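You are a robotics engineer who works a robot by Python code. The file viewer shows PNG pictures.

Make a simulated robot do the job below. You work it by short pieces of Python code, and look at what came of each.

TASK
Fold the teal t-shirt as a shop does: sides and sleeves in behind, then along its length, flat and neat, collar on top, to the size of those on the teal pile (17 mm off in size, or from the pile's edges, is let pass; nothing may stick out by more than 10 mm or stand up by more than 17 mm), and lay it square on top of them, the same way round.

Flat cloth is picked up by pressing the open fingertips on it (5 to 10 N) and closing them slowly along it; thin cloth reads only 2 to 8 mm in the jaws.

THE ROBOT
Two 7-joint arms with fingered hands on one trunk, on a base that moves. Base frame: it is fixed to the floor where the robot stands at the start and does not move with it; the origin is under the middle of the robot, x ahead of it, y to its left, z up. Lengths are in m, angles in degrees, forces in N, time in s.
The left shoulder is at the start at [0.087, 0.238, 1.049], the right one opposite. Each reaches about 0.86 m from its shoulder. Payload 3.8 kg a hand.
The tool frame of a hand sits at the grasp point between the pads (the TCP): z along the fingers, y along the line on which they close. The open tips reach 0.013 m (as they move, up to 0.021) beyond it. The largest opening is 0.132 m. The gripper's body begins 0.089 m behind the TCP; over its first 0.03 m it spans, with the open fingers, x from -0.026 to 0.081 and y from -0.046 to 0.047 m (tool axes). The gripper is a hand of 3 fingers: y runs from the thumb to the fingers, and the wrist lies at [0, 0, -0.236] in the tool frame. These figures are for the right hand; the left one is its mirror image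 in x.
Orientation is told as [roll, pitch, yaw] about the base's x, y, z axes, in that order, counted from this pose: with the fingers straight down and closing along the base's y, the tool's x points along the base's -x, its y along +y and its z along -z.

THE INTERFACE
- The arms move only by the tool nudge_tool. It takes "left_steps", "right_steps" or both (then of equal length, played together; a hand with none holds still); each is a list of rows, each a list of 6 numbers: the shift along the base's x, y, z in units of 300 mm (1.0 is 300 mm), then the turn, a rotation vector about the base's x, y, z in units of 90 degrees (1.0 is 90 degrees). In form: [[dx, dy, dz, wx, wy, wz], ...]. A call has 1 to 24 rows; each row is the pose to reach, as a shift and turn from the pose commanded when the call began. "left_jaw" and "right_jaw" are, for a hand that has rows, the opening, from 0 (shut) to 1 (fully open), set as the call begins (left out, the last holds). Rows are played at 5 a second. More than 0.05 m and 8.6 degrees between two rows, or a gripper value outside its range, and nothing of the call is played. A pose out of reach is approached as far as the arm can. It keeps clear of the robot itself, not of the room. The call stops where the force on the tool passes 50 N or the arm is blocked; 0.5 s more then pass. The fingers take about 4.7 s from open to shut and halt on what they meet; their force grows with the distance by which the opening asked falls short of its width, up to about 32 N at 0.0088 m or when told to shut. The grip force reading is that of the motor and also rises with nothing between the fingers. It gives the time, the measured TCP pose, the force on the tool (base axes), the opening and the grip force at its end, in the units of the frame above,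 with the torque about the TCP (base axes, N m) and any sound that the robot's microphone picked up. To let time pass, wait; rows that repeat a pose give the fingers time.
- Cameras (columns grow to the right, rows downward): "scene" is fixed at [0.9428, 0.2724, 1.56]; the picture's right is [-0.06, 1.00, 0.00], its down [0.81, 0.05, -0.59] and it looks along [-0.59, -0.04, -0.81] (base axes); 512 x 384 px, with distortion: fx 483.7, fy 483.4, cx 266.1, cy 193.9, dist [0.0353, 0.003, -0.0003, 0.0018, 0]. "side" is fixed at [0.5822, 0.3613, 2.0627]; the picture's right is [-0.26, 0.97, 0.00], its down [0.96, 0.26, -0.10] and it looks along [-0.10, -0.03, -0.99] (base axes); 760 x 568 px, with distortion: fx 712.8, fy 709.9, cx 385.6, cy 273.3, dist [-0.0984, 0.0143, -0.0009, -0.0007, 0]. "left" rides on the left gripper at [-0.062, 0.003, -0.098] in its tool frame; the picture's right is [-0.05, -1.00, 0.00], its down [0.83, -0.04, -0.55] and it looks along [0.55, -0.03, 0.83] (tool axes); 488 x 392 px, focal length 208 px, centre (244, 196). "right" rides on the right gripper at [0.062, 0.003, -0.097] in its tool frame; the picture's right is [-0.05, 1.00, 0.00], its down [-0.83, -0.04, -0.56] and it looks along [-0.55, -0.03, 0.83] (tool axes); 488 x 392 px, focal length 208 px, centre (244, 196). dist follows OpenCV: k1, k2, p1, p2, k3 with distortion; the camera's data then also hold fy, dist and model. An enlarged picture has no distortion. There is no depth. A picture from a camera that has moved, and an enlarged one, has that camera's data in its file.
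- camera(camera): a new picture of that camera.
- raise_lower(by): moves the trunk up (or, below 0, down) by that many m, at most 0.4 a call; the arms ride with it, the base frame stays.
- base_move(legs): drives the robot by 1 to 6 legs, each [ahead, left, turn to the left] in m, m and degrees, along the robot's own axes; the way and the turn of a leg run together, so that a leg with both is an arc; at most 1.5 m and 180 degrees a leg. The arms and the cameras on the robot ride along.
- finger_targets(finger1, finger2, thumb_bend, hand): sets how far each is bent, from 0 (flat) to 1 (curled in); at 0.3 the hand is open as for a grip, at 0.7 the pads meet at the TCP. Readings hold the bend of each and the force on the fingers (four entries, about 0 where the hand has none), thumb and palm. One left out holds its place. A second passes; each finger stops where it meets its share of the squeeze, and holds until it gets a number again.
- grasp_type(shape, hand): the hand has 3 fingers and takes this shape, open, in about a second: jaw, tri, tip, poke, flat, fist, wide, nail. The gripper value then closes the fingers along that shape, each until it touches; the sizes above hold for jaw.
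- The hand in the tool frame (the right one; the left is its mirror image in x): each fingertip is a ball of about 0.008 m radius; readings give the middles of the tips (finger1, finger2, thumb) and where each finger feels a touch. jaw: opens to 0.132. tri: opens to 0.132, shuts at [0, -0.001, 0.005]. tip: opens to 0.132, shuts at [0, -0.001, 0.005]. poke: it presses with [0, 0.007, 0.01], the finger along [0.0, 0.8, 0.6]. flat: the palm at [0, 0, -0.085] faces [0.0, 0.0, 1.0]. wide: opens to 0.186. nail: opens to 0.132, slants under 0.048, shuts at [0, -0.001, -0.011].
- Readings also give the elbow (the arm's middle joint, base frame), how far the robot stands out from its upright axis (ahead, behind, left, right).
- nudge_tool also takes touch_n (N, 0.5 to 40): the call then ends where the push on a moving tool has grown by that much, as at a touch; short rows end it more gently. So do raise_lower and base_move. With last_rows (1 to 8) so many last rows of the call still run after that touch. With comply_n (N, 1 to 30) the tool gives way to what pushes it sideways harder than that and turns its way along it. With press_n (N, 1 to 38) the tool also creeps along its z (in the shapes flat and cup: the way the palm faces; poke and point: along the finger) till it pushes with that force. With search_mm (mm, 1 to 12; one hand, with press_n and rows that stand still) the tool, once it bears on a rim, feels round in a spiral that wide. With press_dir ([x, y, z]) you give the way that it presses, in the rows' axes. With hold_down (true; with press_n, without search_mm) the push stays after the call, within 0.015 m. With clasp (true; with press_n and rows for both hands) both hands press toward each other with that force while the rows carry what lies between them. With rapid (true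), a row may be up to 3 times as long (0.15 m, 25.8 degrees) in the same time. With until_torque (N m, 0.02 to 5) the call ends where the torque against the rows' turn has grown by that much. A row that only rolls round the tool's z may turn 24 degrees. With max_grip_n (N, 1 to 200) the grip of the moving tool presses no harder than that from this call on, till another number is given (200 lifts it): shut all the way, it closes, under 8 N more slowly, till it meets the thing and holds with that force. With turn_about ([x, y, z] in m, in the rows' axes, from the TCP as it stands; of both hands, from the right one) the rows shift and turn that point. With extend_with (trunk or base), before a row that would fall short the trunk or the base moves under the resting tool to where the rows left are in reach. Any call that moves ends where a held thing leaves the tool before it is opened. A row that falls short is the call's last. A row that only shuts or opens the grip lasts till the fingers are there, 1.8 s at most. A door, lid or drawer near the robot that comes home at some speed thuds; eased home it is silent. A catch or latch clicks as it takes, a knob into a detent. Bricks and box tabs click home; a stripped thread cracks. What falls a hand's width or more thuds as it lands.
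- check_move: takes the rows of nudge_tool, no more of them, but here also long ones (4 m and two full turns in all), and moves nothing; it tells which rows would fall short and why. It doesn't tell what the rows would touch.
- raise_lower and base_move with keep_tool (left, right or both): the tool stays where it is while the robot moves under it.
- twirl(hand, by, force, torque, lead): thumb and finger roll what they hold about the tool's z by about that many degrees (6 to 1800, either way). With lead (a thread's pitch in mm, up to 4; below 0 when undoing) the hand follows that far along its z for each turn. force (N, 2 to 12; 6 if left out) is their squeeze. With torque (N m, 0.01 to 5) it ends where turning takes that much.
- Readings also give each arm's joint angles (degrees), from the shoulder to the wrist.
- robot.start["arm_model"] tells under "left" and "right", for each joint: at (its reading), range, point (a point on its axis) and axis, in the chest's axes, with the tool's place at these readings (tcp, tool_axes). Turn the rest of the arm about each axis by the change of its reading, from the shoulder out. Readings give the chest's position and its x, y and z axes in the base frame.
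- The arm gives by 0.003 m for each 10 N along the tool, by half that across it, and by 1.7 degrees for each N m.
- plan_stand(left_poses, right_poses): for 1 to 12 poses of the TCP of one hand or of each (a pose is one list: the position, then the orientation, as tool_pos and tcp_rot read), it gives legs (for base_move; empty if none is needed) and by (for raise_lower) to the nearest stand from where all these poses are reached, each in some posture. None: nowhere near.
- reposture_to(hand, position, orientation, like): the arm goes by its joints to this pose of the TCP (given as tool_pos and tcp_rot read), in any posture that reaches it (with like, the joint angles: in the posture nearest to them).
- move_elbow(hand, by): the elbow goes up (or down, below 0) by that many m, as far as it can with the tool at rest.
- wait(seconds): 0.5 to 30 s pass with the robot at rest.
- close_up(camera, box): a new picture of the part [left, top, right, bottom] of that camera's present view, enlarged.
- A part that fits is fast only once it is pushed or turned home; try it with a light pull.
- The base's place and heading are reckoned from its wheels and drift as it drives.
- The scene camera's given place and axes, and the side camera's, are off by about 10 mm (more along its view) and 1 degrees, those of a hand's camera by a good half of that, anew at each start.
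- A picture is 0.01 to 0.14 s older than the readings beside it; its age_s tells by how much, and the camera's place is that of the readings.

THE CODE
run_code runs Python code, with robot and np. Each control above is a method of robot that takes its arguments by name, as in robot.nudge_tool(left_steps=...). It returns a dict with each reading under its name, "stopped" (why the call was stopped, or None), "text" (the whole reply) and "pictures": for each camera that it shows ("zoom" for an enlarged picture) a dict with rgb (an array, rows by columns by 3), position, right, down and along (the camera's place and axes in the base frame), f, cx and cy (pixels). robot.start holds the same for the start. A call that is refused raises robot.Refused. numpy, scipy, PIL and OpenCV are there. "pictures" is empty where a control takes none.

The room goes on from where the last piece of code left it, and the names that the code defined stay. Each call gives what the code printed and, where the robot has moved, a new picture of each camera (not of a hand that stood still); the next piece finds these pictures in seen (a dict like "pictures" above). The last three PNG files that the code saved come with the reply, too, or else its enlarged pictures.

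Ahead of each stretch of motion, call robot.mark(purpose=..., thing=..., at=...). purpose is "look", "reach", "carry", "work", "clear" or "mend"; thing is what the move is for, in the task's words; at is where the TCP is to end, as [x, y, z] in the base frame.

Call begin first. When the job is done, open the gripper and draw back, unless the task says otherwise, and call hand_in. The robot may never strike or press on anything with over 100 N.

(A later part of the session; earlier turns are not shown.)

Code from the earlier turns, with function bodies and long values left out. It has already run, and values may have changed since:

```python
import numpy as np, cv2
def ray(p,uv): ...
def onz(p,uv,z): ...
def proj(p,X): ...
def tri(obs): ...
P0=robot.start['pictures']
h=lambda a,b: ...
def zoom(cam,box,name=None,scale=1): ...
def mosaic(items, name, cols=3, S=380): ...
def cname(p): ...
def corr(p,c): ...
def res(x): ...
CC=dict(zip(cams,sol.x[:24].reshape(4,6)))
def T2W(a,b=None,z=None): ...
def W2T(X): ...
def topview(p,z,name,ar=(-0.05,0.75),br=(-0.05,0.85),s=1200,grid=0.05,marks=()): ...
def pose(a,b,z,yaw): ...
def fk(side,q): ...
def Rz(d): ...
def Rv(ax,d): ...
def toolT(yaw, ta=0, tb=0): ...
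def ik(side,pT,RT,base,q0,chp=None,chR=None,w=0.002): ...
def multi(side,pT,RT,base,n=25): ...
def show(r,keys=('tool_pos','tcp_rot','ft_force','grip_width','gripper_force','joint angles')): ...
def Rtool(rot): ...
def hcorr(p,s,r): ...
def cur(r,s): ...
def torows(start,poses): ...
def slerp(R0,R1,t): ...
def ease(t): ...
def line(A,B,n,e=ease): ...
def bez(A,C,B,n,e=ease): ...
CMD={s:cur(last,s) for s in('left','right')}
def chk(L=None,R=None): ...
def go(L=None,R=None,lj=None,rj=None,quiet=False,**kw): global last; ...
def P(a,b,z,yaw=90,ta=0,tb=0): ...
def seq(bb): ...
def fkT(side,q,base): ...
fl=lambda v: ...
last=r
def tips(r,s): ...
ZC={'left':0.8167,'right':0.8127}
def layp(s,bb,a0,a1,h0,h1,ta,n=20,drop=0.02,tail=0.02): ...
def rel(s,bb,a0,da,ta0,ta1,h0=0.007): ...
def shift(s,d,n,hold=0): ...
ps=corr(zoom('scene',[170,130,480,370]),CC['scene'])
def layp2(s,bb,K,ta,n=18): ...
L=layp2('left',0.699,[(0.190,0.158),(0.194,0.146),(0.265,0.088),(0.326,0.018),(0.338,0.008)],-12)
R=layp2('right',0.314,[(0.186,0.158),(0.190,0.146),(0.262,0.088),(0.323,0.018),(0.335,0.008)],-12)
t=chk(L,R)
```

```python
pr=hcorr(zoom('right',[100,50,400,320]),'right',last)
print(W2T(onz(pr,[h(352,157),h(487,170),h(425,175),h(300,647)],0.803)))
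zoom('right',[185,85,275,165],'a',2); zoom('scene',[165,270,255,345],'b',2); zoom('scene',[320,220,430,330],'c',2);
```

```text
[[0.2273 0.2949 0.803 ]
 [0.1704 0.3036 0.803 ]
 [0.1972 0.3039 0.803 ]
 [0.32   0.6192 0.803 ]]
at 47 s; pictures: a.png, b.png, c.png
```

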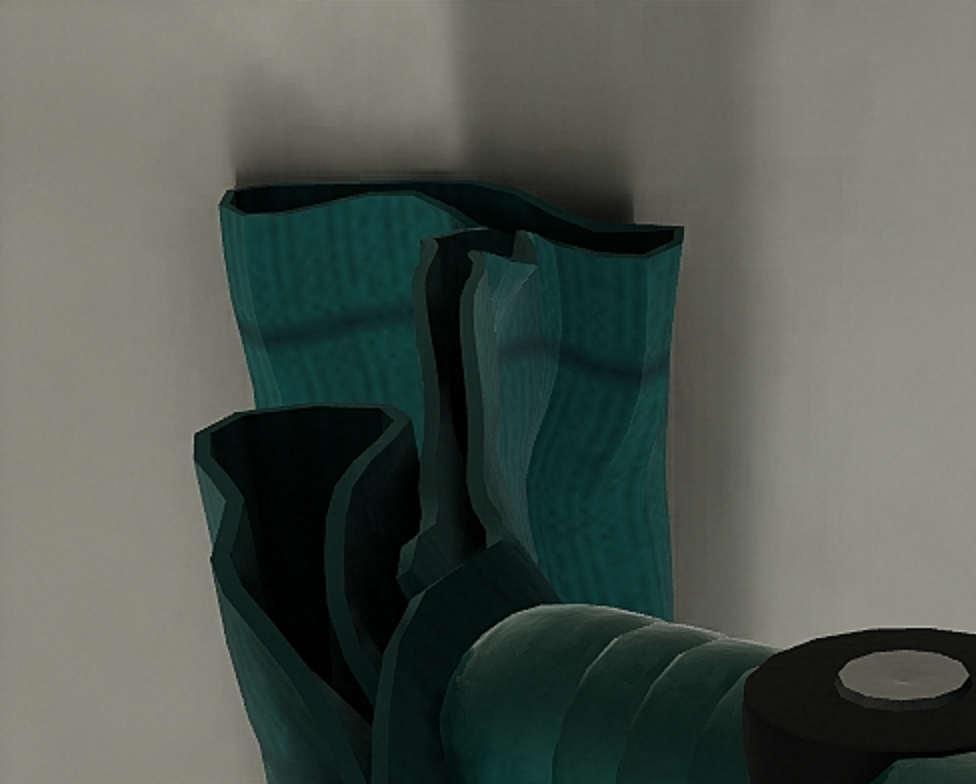

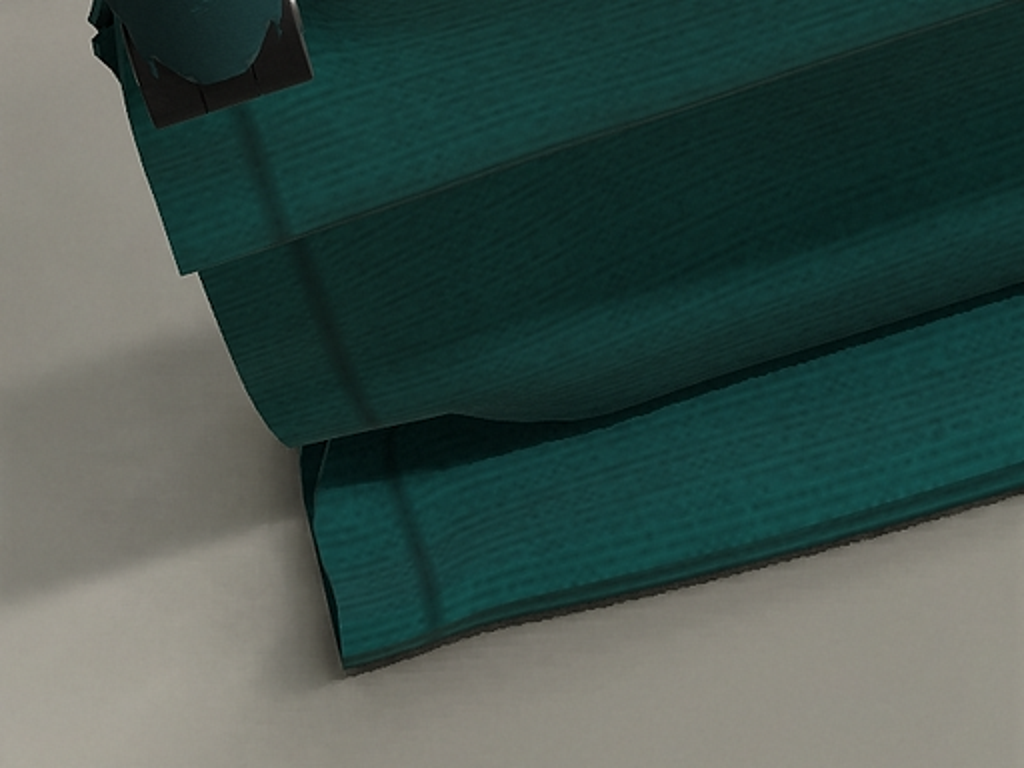

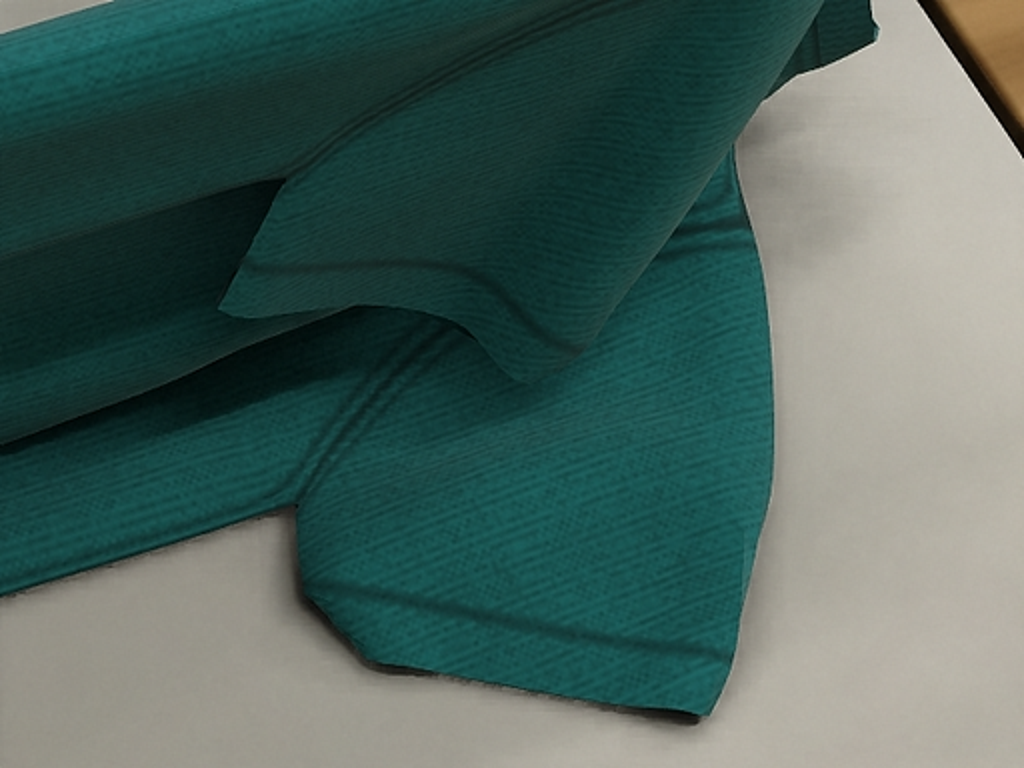

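```python
L=line(CMD['left'],P(0.166,0.699,ZC['left']+0.170),4); R=line(CMD['right'],P(0.168,0.314,ZC['right']+0.168),4)
t=chk(L,R); print(t)
if t.startswith('every'):
    r=go(L,R)
    ps=corr(zoom('scene',[300,190,440,330],'a',2),CC['scene']); pd=corr(zoom('side',[370,290,500,410],'b',1),CC['side']); zoom('right',[170,85,280,300],'c',2);
```

```text
every row is in reach
left fingertips at the last pose, as now bent (base frame): [[0.467, 0.488, 0.978], [0.477, 0.466, 0.979], [0.483, 0.482, 0.979]]
right fingertips at the last pose, as now bent (base frame): [[0.627, 0.111, 0.973], [0.619, 0.133, 0.973], [0.635, 0.127, 0.974]]
t 47.8 stopped: None
  left T [0.166  0.6988 0.9825] tcp_rot=[0.1, -0.2, 112.8] ft_force=[0.0, -3.2, -1.6] grip_width=0.0 gripper_force=32.4 joint angles=[102.6, 88.3, -39.3, 129.8, -63.1, 106.5, 72.4]
  right T [0.168  0.3134 0.9783] tcp_rot=[0.0, -0.2, 112.6] ft_force=[-1.5, 1.0, 0.6] grip_width=0.0 gripper_force=32.1 joint angles=[122.9, 71.2, -60.0, 128.1, 115.9, -98.8, -90.8]
at 49 s; pictures: scene, right, left, side, a.png, b.png, c.png
```

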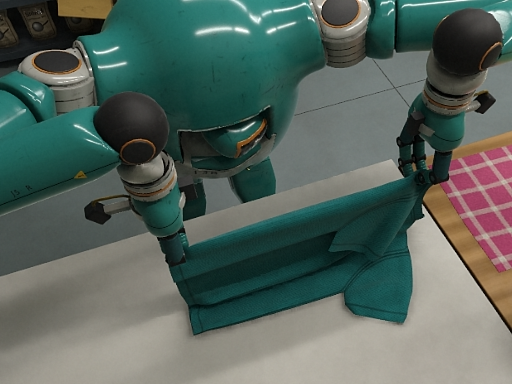

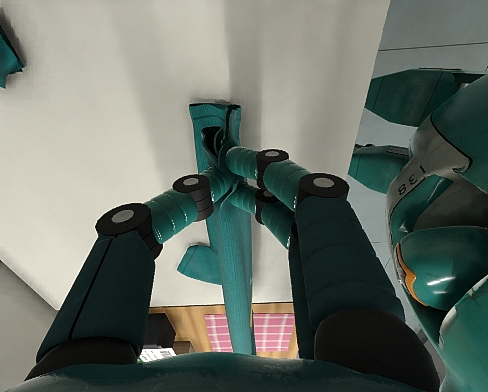

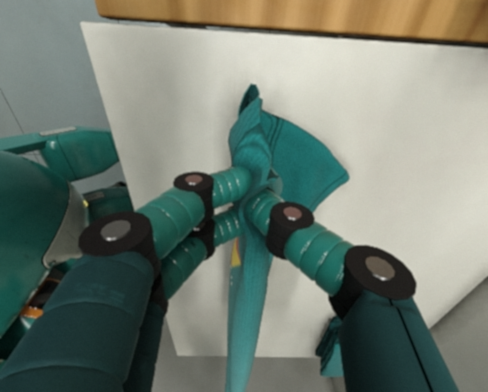

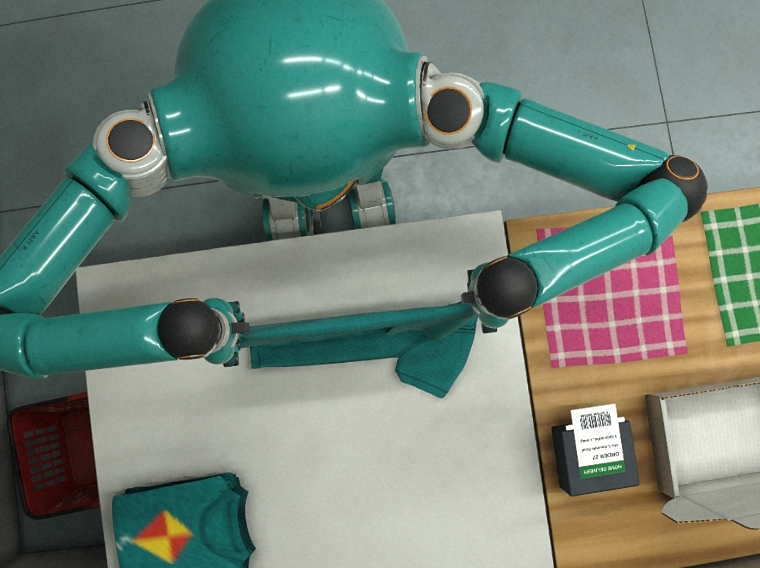

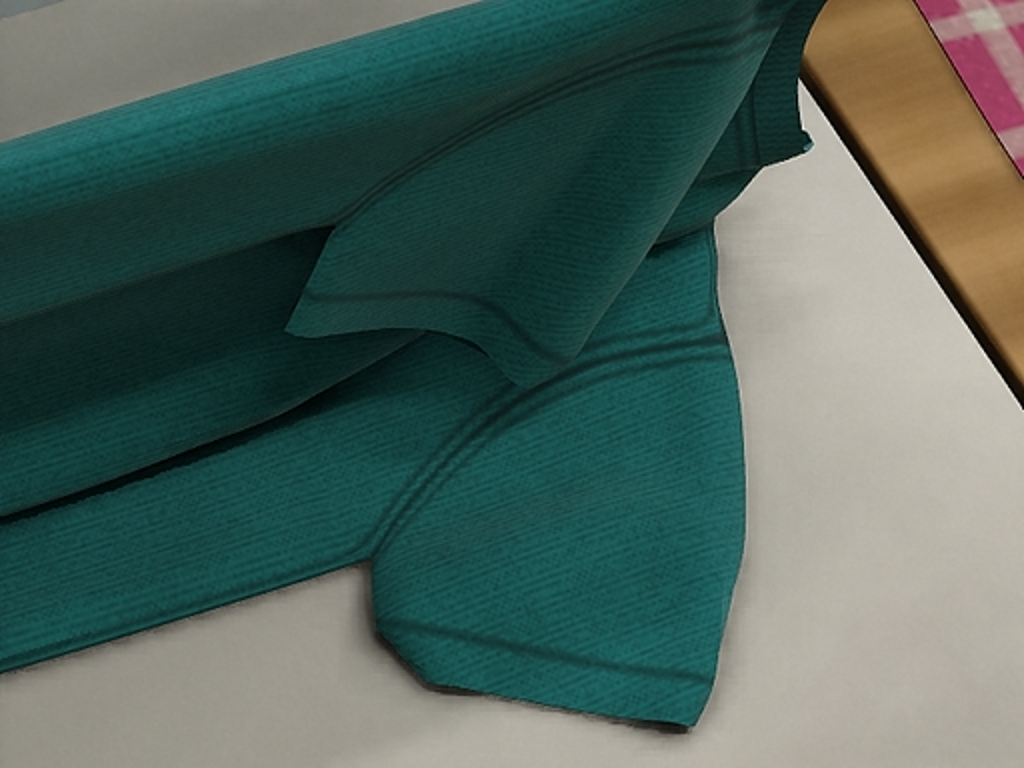

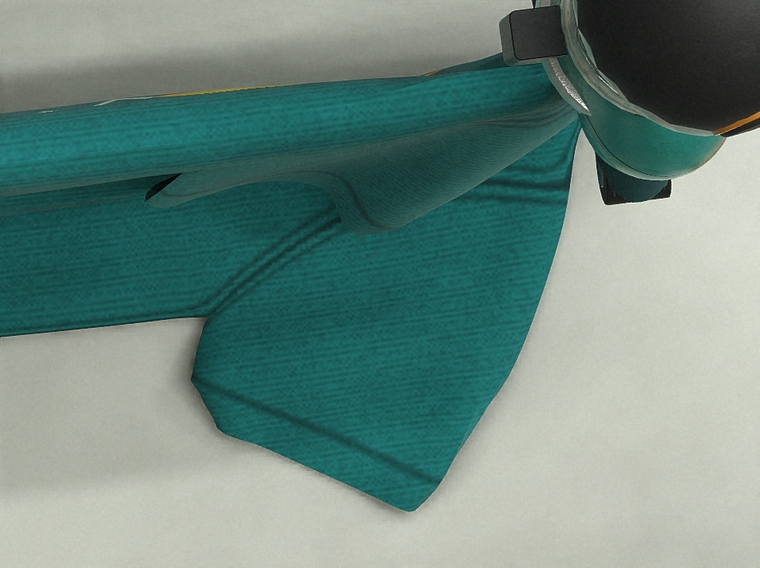

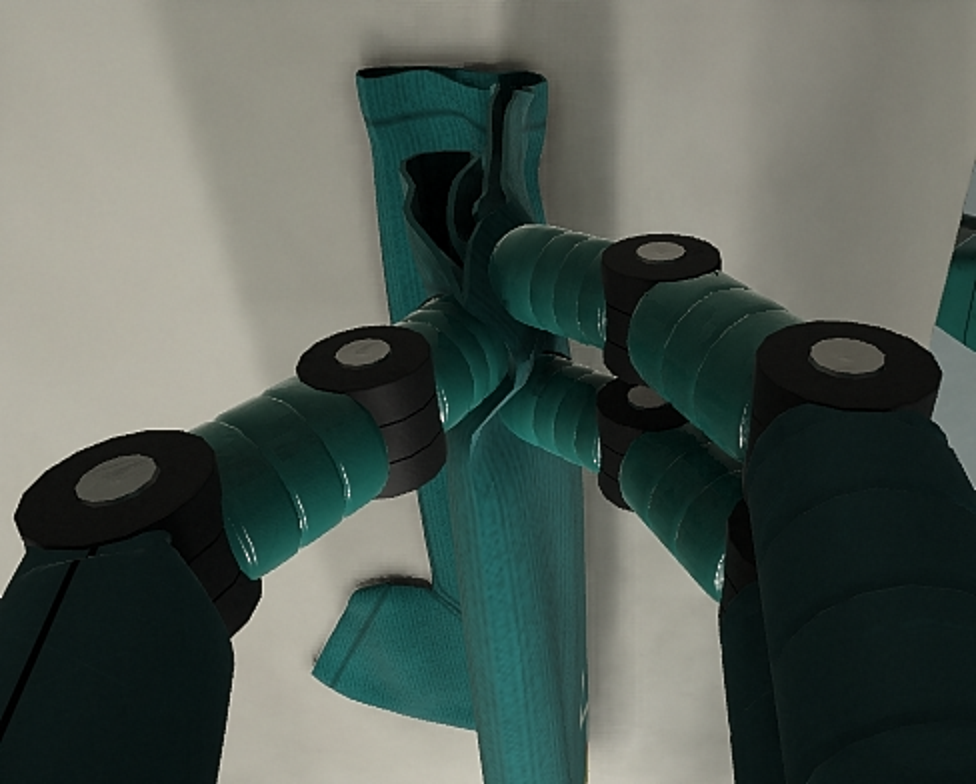

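```python
print('tip2',W2T(tri([(ps,h(522,388)),(pd,(360,235))])[0]))
L=layp2('left',0.699,[(0.166,0.166),(0.172,0.140),(0.255,0.066),(0.322,0.016),(0.341,0.008)],-12,20)
R=layp2('right',0.314,[(0.168,0.165),(0.174,0.140),(0.255,0.066),(0.322,0.016),(0.340,0.008)],-12,20)
t=chk(L,R); print(t)
if t.startswith('every'):
    robot.mark(purpose='work',thing='teal t-shirt, far side and sleeve in behind',at=fl(T2W(*L[-1][0])))
    r=go(L,R)
    zoom('left',[0,50,330,320],'left',2); zoom('right',[170,70,488,320],'right',2)
    _=topview(corr(zoom('side',[220,270,540,530]),CC['side']),0.808,'top',ar=(0.1,0.45),br=(0.25,0.8),s=1800,grid=0.025)
```

```text
tip2 [0.2135 0.6154 0.8376]
every row is in reach
left fingertips at the last pose, as now bent (base frame): [[0.627, 0.556, 0.817], [0.637, 0.534, 0.817], [0.643, 0.55, 0.815]]
right fingertips at the last pose, as now bent (base frame): [[0.785, 0.177, 0.814], [0.776, 0.2, 0.814], [0.793, 0.194, 0.812]]
t 52.9 stopped: None
  left T [0.3408 0.6997 0.8209] tcp_rot=[12.2, -0.1, 112.6] ft_force=[-0.3, -3.3, 0.9] grip_width=0.0 gripper_force=32.0 joint angles=[95.9, 62.4, -57.2, 84.6, -87.3, 103.9, 43.8]
  right T [0.34   0.3138 0.8177] tcp_rot=[12.2, 0.2, 113.1] ft_force=[-2.0, 0.8, 1.0] grip_width=0.0 gripper_force=32.1 joint angles=[108.4, 52.5, -73.0, 82.7, 99.9, -95.6, -125.4]
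at 53 s; pictures: scene, right, left, side, left.png, right.png, top.png
```

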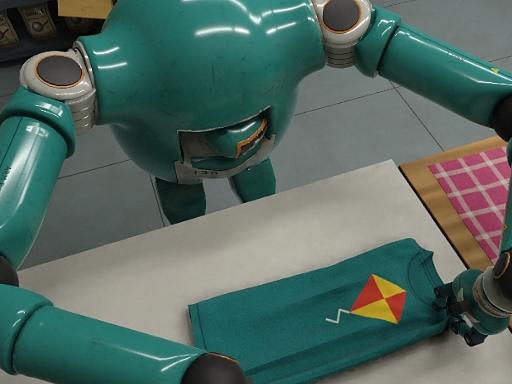

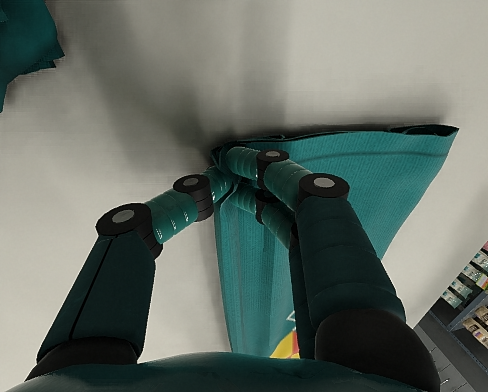

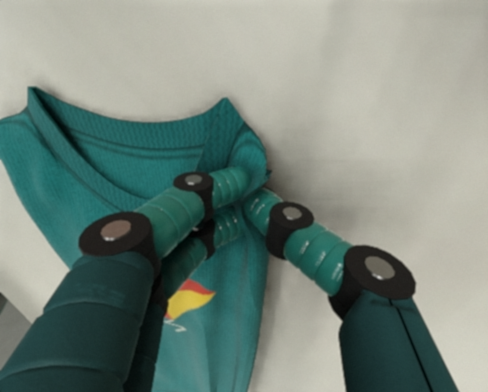

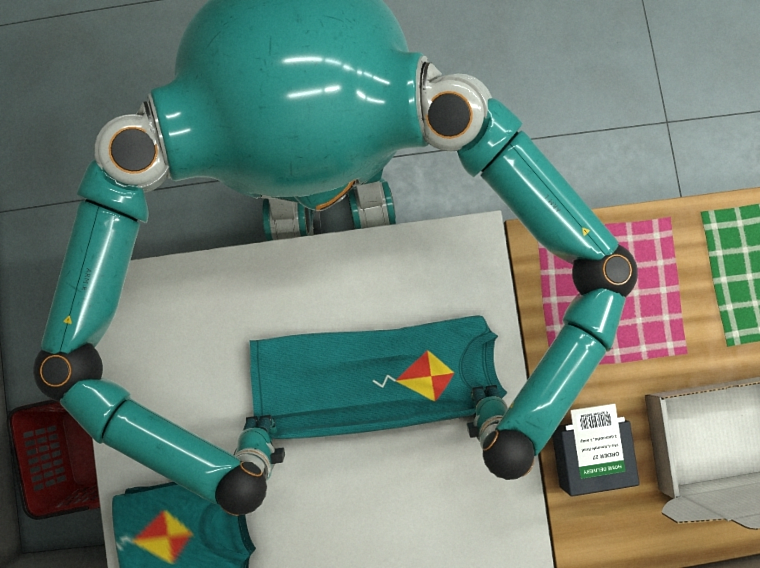

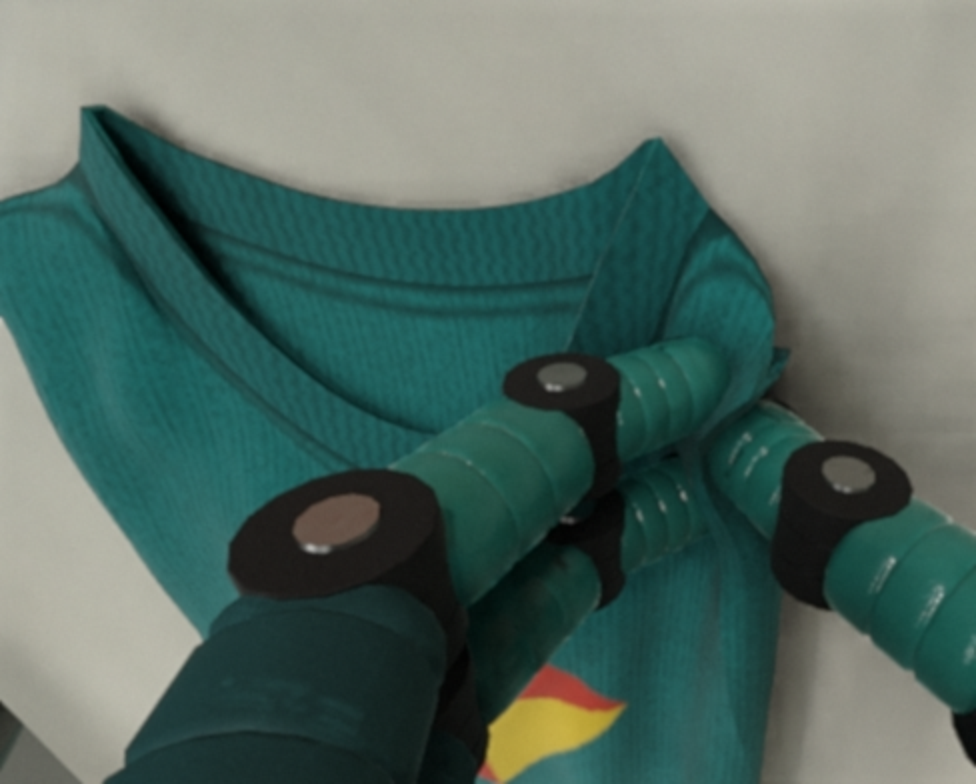

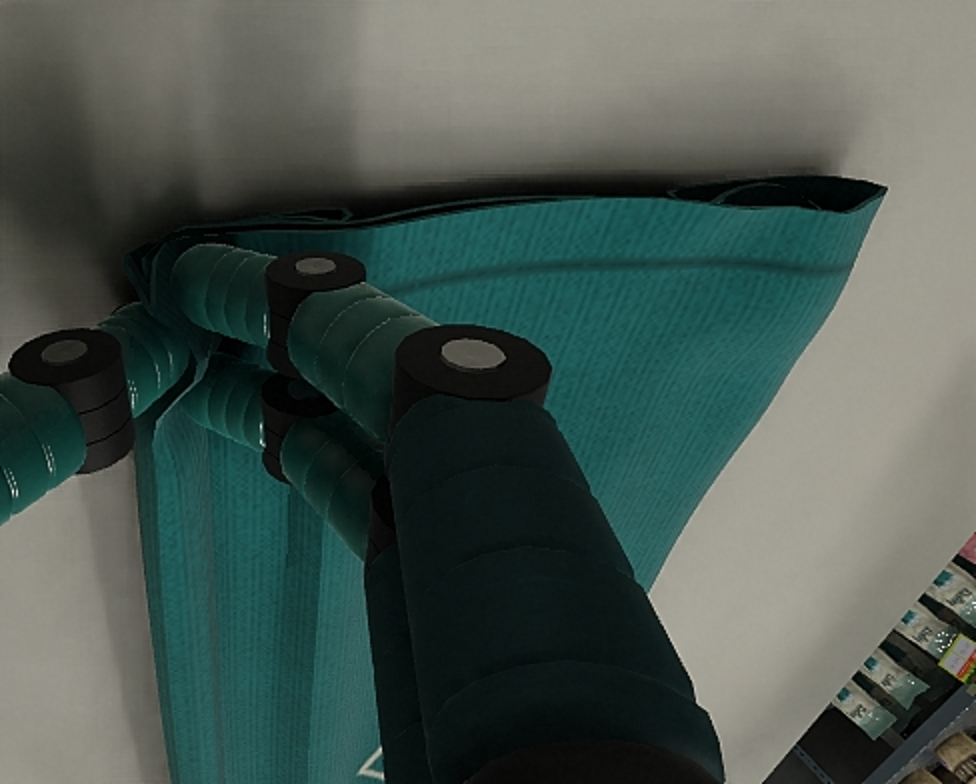

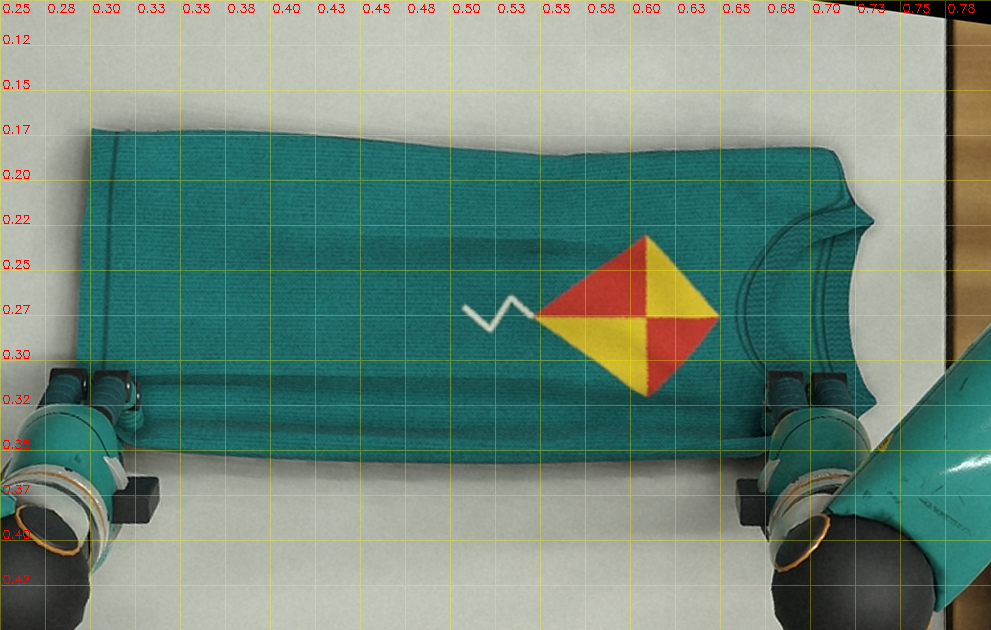

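```python
R0=corr(P0['right'],CC['right'])
print('wall/floor line',W2T(onz(R0,[(5,55),(60,115),(90,150),(135,195)],0)))
import itertools
qL=np.array(last['left_joint angles']);qR=np.array(last['right_joint angles'])
def ikt(side,pT,yaw,base,q0,maxt=50):
    # least tilt that reaches with 15 mm to spare
    Rb=Rz(base[2]); sh=Rb@np.array([0.087,0.238 if side=='left' else -0.238,1.055])+np.array([base[0],base[1],0])
    d=np.array(pT)-sh; az=np.arctan2(d[1],d[0])
    for t in range(0,maxt+1,5):
        Rt=Rv([np.sin(az),-np.cos(az),0],t)@toolT(yaw)
        w=np.array(pT)-0.236*Rt[:,2]
        if np.linalg.norm(w-sh)<0.600: return t,round(np.degrees(az))
    return 99,0
for far,near in(('left','right'),('right','left')):
    for hd in(-30,-20,-10,0,10,20):
        for b0 in(0.05,0.15,0.25):
            B=(-0.185,b0,hd)
            print(far,hd,b0,'end',ikt(far,(0.553,0.055,0.875),0,B,0),ikt(near,(0.417,0.055,0.875),0,B,0),'start',ikt(far,(0.553,0.29,1.04),0,B,0),ikt(near,(0.417,0.29,1.04),0,B,0))
```

```text
wall/floor line [[-0.6456 -0.6003  0.    ]
 [-0.3586 -0.6045  0.    ]
 [-0.1522 -0.6183  0.    ]
 [ 0.1993 -0.6029  0.    ]]
left -30 0.05 end (0, -16) (25, 22) start (0, 8) (99, 0)
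left -30 0.15 end (5, -25) (20, 13) start (0, -2) (50, 31)
left -30 0.25 end (15, -33) (15, 5) start (0, -13) (35, 24)
left -20 0.05 end (5, -18) (15, 23) start (5, 5) (99, 0)
left -20 0.15 end (15, -27) (10, 15) start (5, -5) (40, 33)
left -20 0.25 end (25, -34) (5, 6) start (10, -15) (30, 26)
left -10 0.05 end (15, -19) (5, 25) start (15, 2) (45, 41)
left -10 0.15 end (25, -27) (0, 15) start (15, -7) (30, 35)
left -10 0.25 end (40, -34) (0, 6) start (20, -16) (20, 27)
left 0 0.05 end (25, -20) (0, 25) start (25, 0) (35, 43)
left 0 0.15 end (35, -27) (0, 16) start (25, -9) (20, 36)
left 0 0.25 end (99, 0) (0, 5) start (30, -17) (10, 28)
left 10 0.05 end (40, -19) (0, 25) start (35, -1) (25, 44)
left 10 0.15 end (50, -26) (0, 15) start (35, -9) (10, 37)
left 10 0.25 end (99, 0) (0, 3) start (40, -17) (0, 29)
left 20 0.05 end (50, -19) (0, 24) start (45, -1) (15, 45)
left 20 0.15 end (99, 0) (0, 13) start (45, -9) (0, 37)
left 20 0.25 end (99, 0) (0, 0) start (99, 0) (0, 28)
right -30 0.05 end (99, 0) (0, -21) start (99, 0) (0, 11)
right -30 0.15 end (99, 0) (0, -32) start (99, 0) (0, -3)
right -30 0.25 end (99, 0) (0, -41) start (99, 0) (0, -17)
right -20 0.05 end (99, 0) (0, -23) start (99, 0) (0, 6)
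right -20 0.15 end (45, 12) (0, -33) start (99, 0) (0, -7)
right -20 0.25 end (40, 5) (0, -42) start (99, 0) (0, -19)
right -10 0.05 end (40, 20) (0, -24) start (99, 0) (0, 2)
right -10 0.15 end (30, 13) (0, -33) start (99, 0) (0, -9)
right -10 0.25 end (25, 4) (10, -41) start (50, 23) (0, -21)
right 0 0.05 end (25, 20) (0, -24) start (99, 0) (0, 0)
right 0 0.15 end (20, 12) (5, -33) start (50, 30) (0, -11)
right 0 0.25 end (15, 4) (20, -40) start (35, 23) (0, -21)
right 10 0.05 end (15, 20) (5, -24) start (50, 37) (0, -1)
right 10 0.15 end (10, 11) (15, -32) start (40, 30) (5, -11)
right 10 0.25 end (5, 2) (30, -39) start (25, 23) (10, -21)
right 20 0.05 end (5, 19) (15, -22) start (40, 37) (15, -1)
right 20 0.15 end (0, 10) (25, -30) start (25, 30) (15, -11)
right 20 0.25 end (0, 0) (40, -37) start (15, 22) (20, -20)
at 53 s; pictures: none, as the robot has not moved
```

```python
L,BL=rel('left',0.699,0.341,0.016,-12,-6,h0=0.008); R,BR=rel('right',0.314,0.340,0.016,-12,-6,h0=0.008)
L+=bez(BL,(0.368,0.70,0.90),P(0.365,0.665,0.925,55),11); R+=bez(BR,(0.368,0.314,0.90),P(0.31,0.33,0.925,55),11)
t=chk(L,R); print(t)
if t.startswith('every'):
    robot.mark(purpose='clear',thing='teal t-shirt, far fold',at=fl(T2W(*L[-1][0])))
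    r=go(L,R,lj=0.30,rj=0.30)
    zoom('scene',[170,200,500,384],'a',2)
    _=topview(corr(zoom('side',[220,270,540,530]),CC['side']),0.808,'top',ar=(0.1,0.45),br=(0.25,0.8),s=1800,grid=0.025)
```

```text
every row is in reach
left fingertips at the last pose, as now bent (base frame): [[0.67, 0.537, 0.916], [0.666, 0.514, 0.917], [0.679, 0.523, 0.917]]
right fingertips at the last pose, as now bent (base frame): [[0.744, 0.183, 0.917], [0.75, 0.206, 0.917], [0.76, 0.192, 0.918]]
t 58.1 stopped: None
  left T [0.3649 0.665  0.9213] tcp_rot=[0.3, -0.1, 77.8] ft_force=[-0.4, -1.1, -0.9] grip_width=0.0399 gripper_force=0.0 joint angles=[108.0, 63.7, -57.5, 89.3, -86.9, 104.2, 15.5]
  right T [0.3102 0.3296 0.9226] tcp_rot=[0.2, 0.2, 77.7] ft_force=[-0.6, -0.1, 0.6] grip_width=0.0395 gripper_force=0.0 joint angles=[118.4, 60.2, -69.6, 100.7, 101.0, -96.6, -76.4]
at 58 s; pictures: scene, right, left, side, a.png, top.png
```

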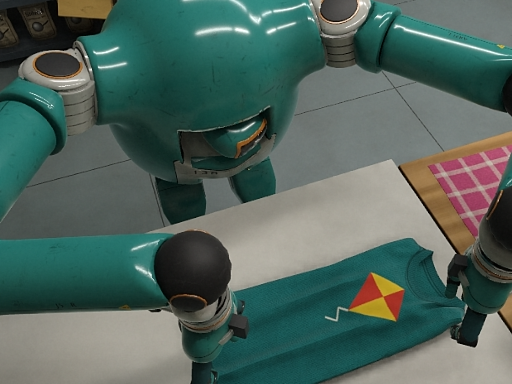

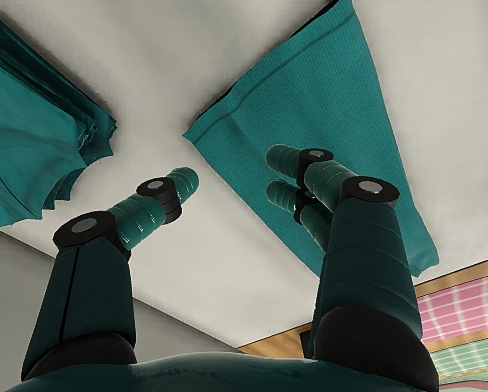

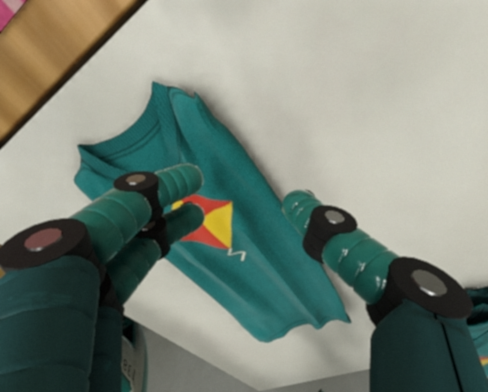

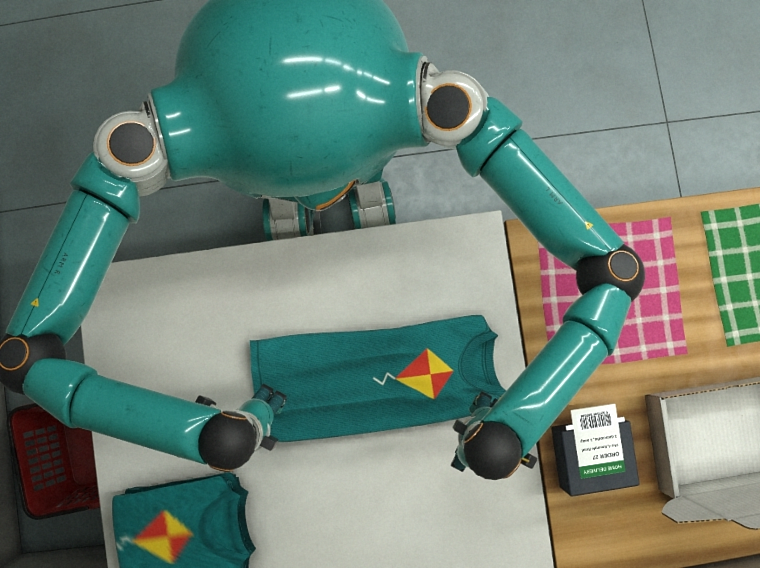

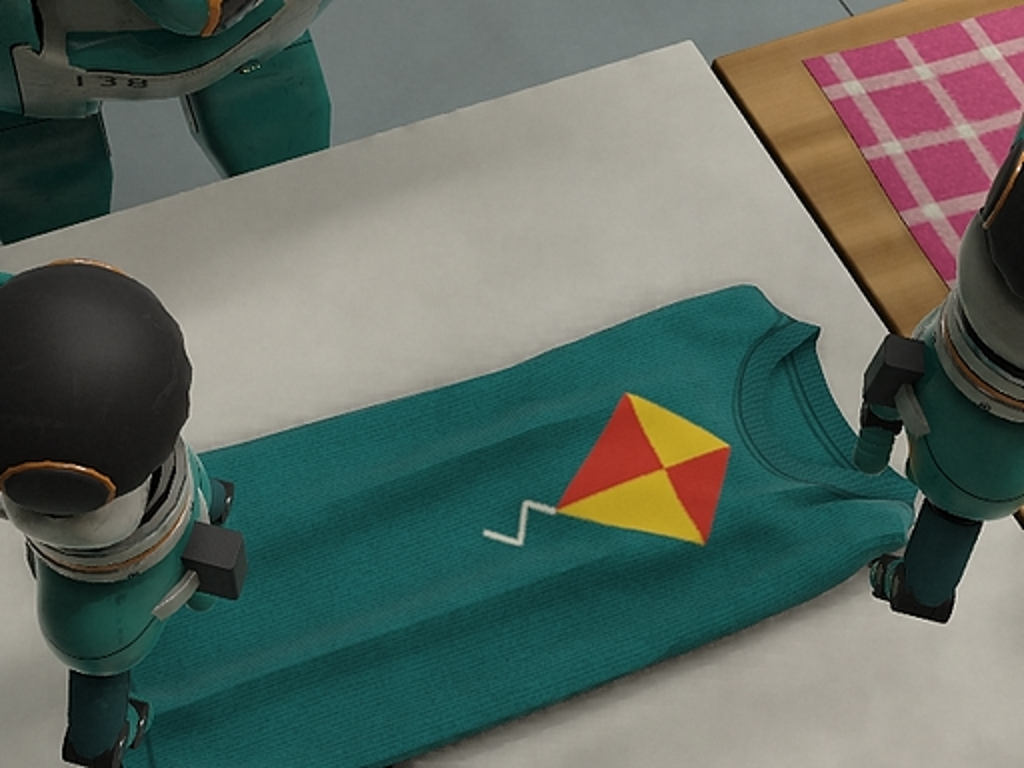

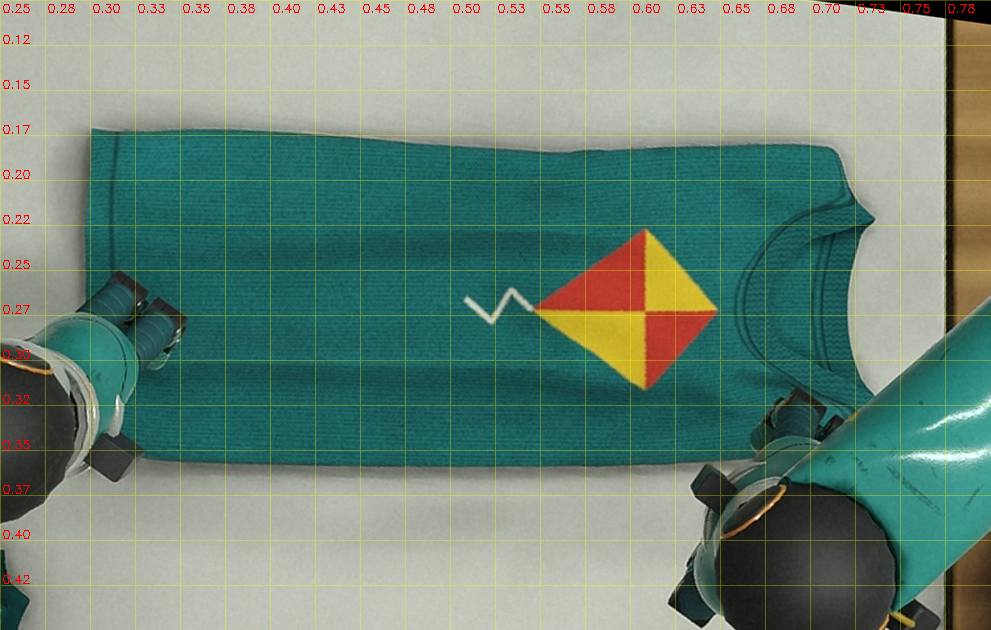

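```python
zoom('left',[60,60,260,230],'a',2); zoom('right',[170,0,380,170],'b',2); zoom('scene',[390,260,490,350],'c',2);
```

```text
at 58 s; pictures: a.png, b.png, c.png
```

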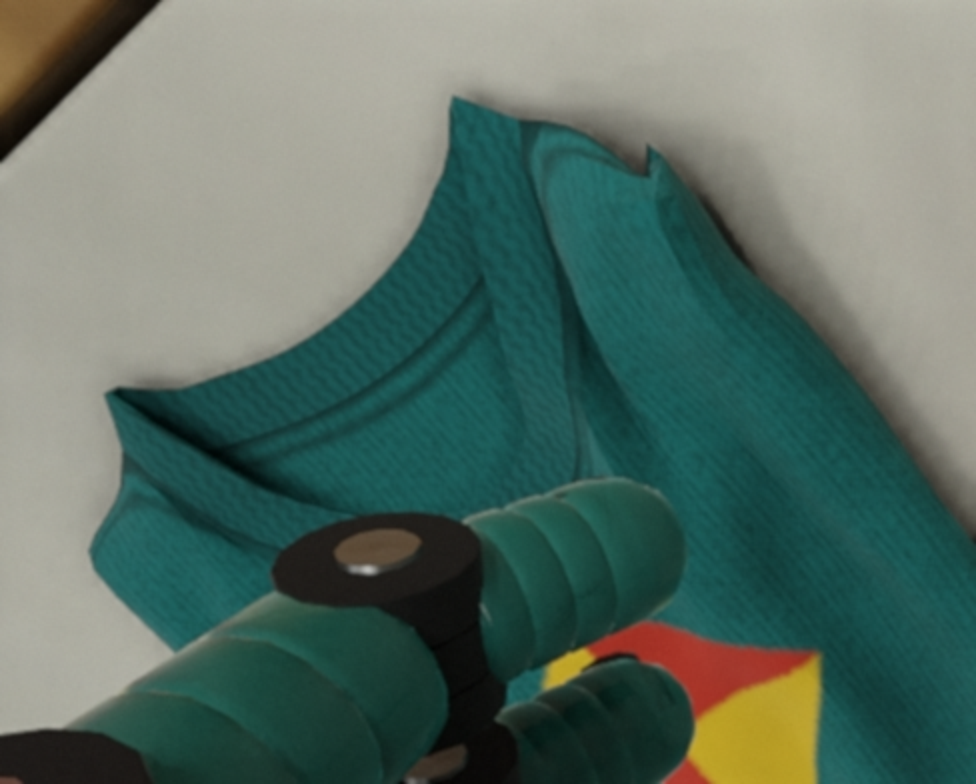

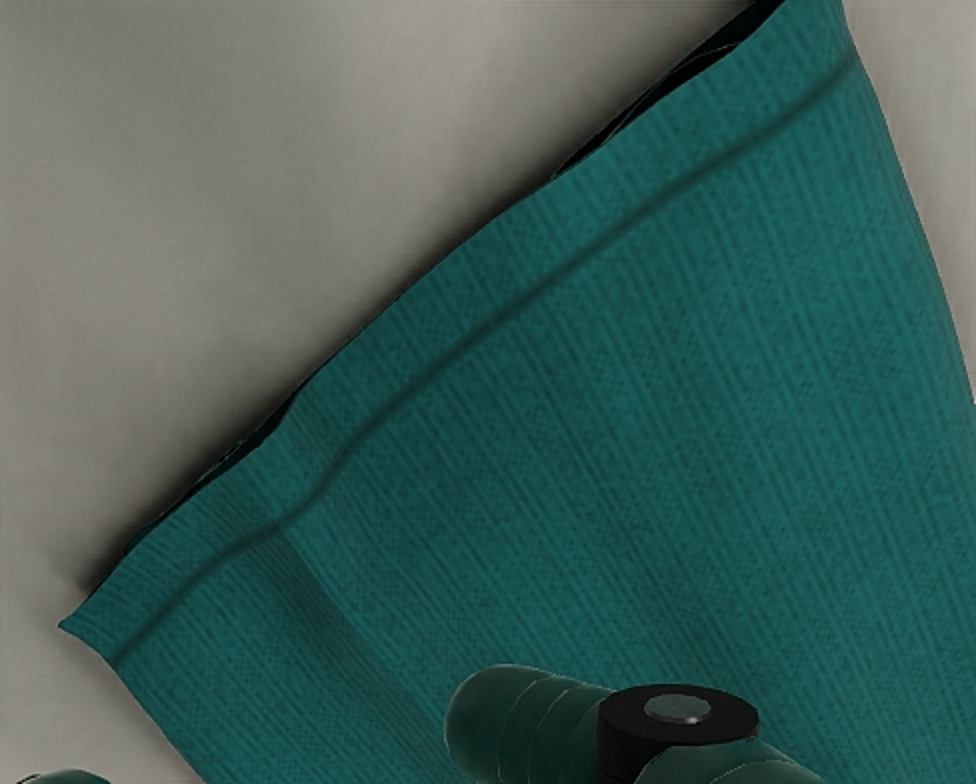

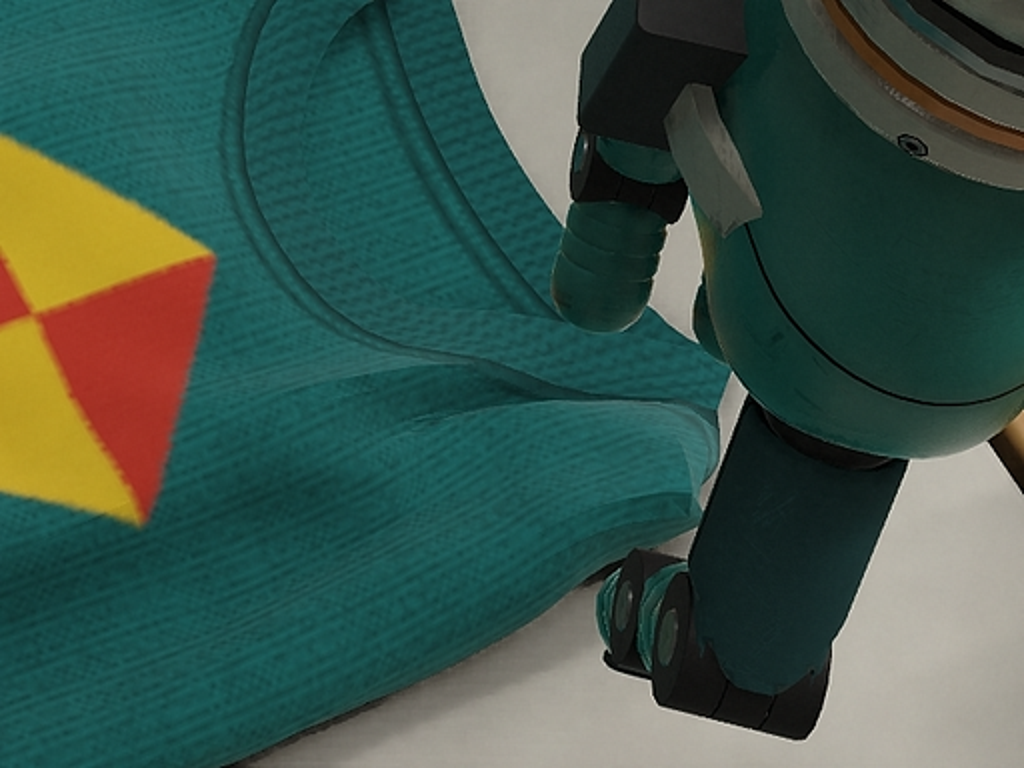

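```python
pl=hcorr(zoom('left',[60,60,260,230]),'left',last); ps=corr(zoom('scene',[390,260,490,350]),CC['scene'])
X,e=tri([(pl,h(650,160)),(ps,h(697,505))]); print('far shoulder',W2T(X),e)
BN=np.array([-0.1944,0.451,0.23])
def asif(poses,B):
    # poses wanted with the base at B -> the same relative poses at the present base
    Rr=Rz(BN[2]-B[2]); return [(Rr@(p-np.array([B[0],B[1],0]))+np.array([BN[0],BN[1],0]),Rr@R_) for p,R_ in poses]
Lp=[P(0.341,0.508,0.86,0),P(0.341,0.508,0.82,0),P(0.341,0.508,0.93,0,10),P(0.341,0.508,1.05,0,20)]
Rp=[P(0.208,0.505,0.86,0),P(0.208,0.505,0.82,0),P(0.208,0.505,0.93,0,10),P(0.208,0.505,1.05,0,20)]
print(chk(Lp,Rp).split('left fingertips')[0])
for B in[(-0.19,0.15,0),(-0.19,0.2,-10),(-0.19,0.15,-20),(-0.19,0.22,-20)]:
  for ta,tbl,tbr in[(30,0,0),(30,-10,15),(20,-10,15)]:
    Ls=[P(0.552,0.29,1.04,0,ta+10,tbl,),P(0.552,0.17,0.96,0,ta+5,tbl),P(0.552,0.055,0.875,0,ta,tbl),P(0.552,0.04,0.88,0,ta,tbl)]
    Rs=[P(0.419,0.29,1.04,0,ta+10,tbr+10),P(0.419,0.17,0.96,0,ta+5,tbr+5),P(0.419,0.055,0.875,0,ta,tbr),P(0.419,0.04,0.88,0,ta,tbr)]
    print(B,ta,tbl,tbr,chk(Lp+asif(Ls,B),Rp+asif(Rs,B)).split('left fingertips')[0])
```

```text
far shoulder [0.3455 0.7155 0.8025] [0.0017, 0.0017]
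every row is in reach

(-0.19, 0.15, 0) 30 0 0 left hand would fall short: row 7, 8 (row 7: the arm would meet the other arm; short by 0.013 m and 0.0 degrees; no clear posture reaches the last pose from here; it does with the base 0.071 m ahead and -0.071 to the left; it does with the tool turned by [-9.0, -27.0, -11.0] degrees about the base axes; with extend_with the robot looks for a place from which the rows are in reach)

(-0.19, 0.15, 0) 30 -10 15 every row is in reach

(-0.19, 0.15, 0) 20 -10 15 left hand would fall short: row 7, 8 (row 7: the arm is stretched; short by 0.042 m and 2.0 degrees; no clear posture reaches the last pose from here; it does with the base 0.1 m ahead and 0.0 to the left; it does with the tool turned by [10.0, -28.0, 5.0] degrees about the base axes; with extend_with the robot looks for a place from which the rows are in reach)

(-0.19, 0.2, -10) 30 0 0 every row is in reach

(-0.19, 0.2, -10) 30 -10 15 every row is in reach

(-0.19, 0.2, -10) 20 -10 15 left hand would fall short: row 8 (row 8: the arm is stretched; short by 0.014 m and 0.0 degrees; no clear posture reaches the last pose from here; it does with the base 0.1 m ahead and 0.0 to the left; it does with the tool turned by [-3.0, -15.0, -2.0] degrees about the base axes; with extend_with the robot looks for a place from which the rows are in reach)

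(-0.19, 0.15, -20) 30 0 0 every row is in reach

(-0.19, 0.15, -20) 30 -10 15 every row is in reach

(-0.19, 0.15, -20) 20 -10 15 every row is in reach

(-0.19, 0.22, -20) 30 0 0 every row is in reach

(-0.19, 0.22, -20) 30 -10 15 every row is in reach

(-0.19, 0.22, -20) 20 -10 15 every row is in reach
at 58 s; pictures: scene, side, 129_zoom.png, 130_zoom.png
```

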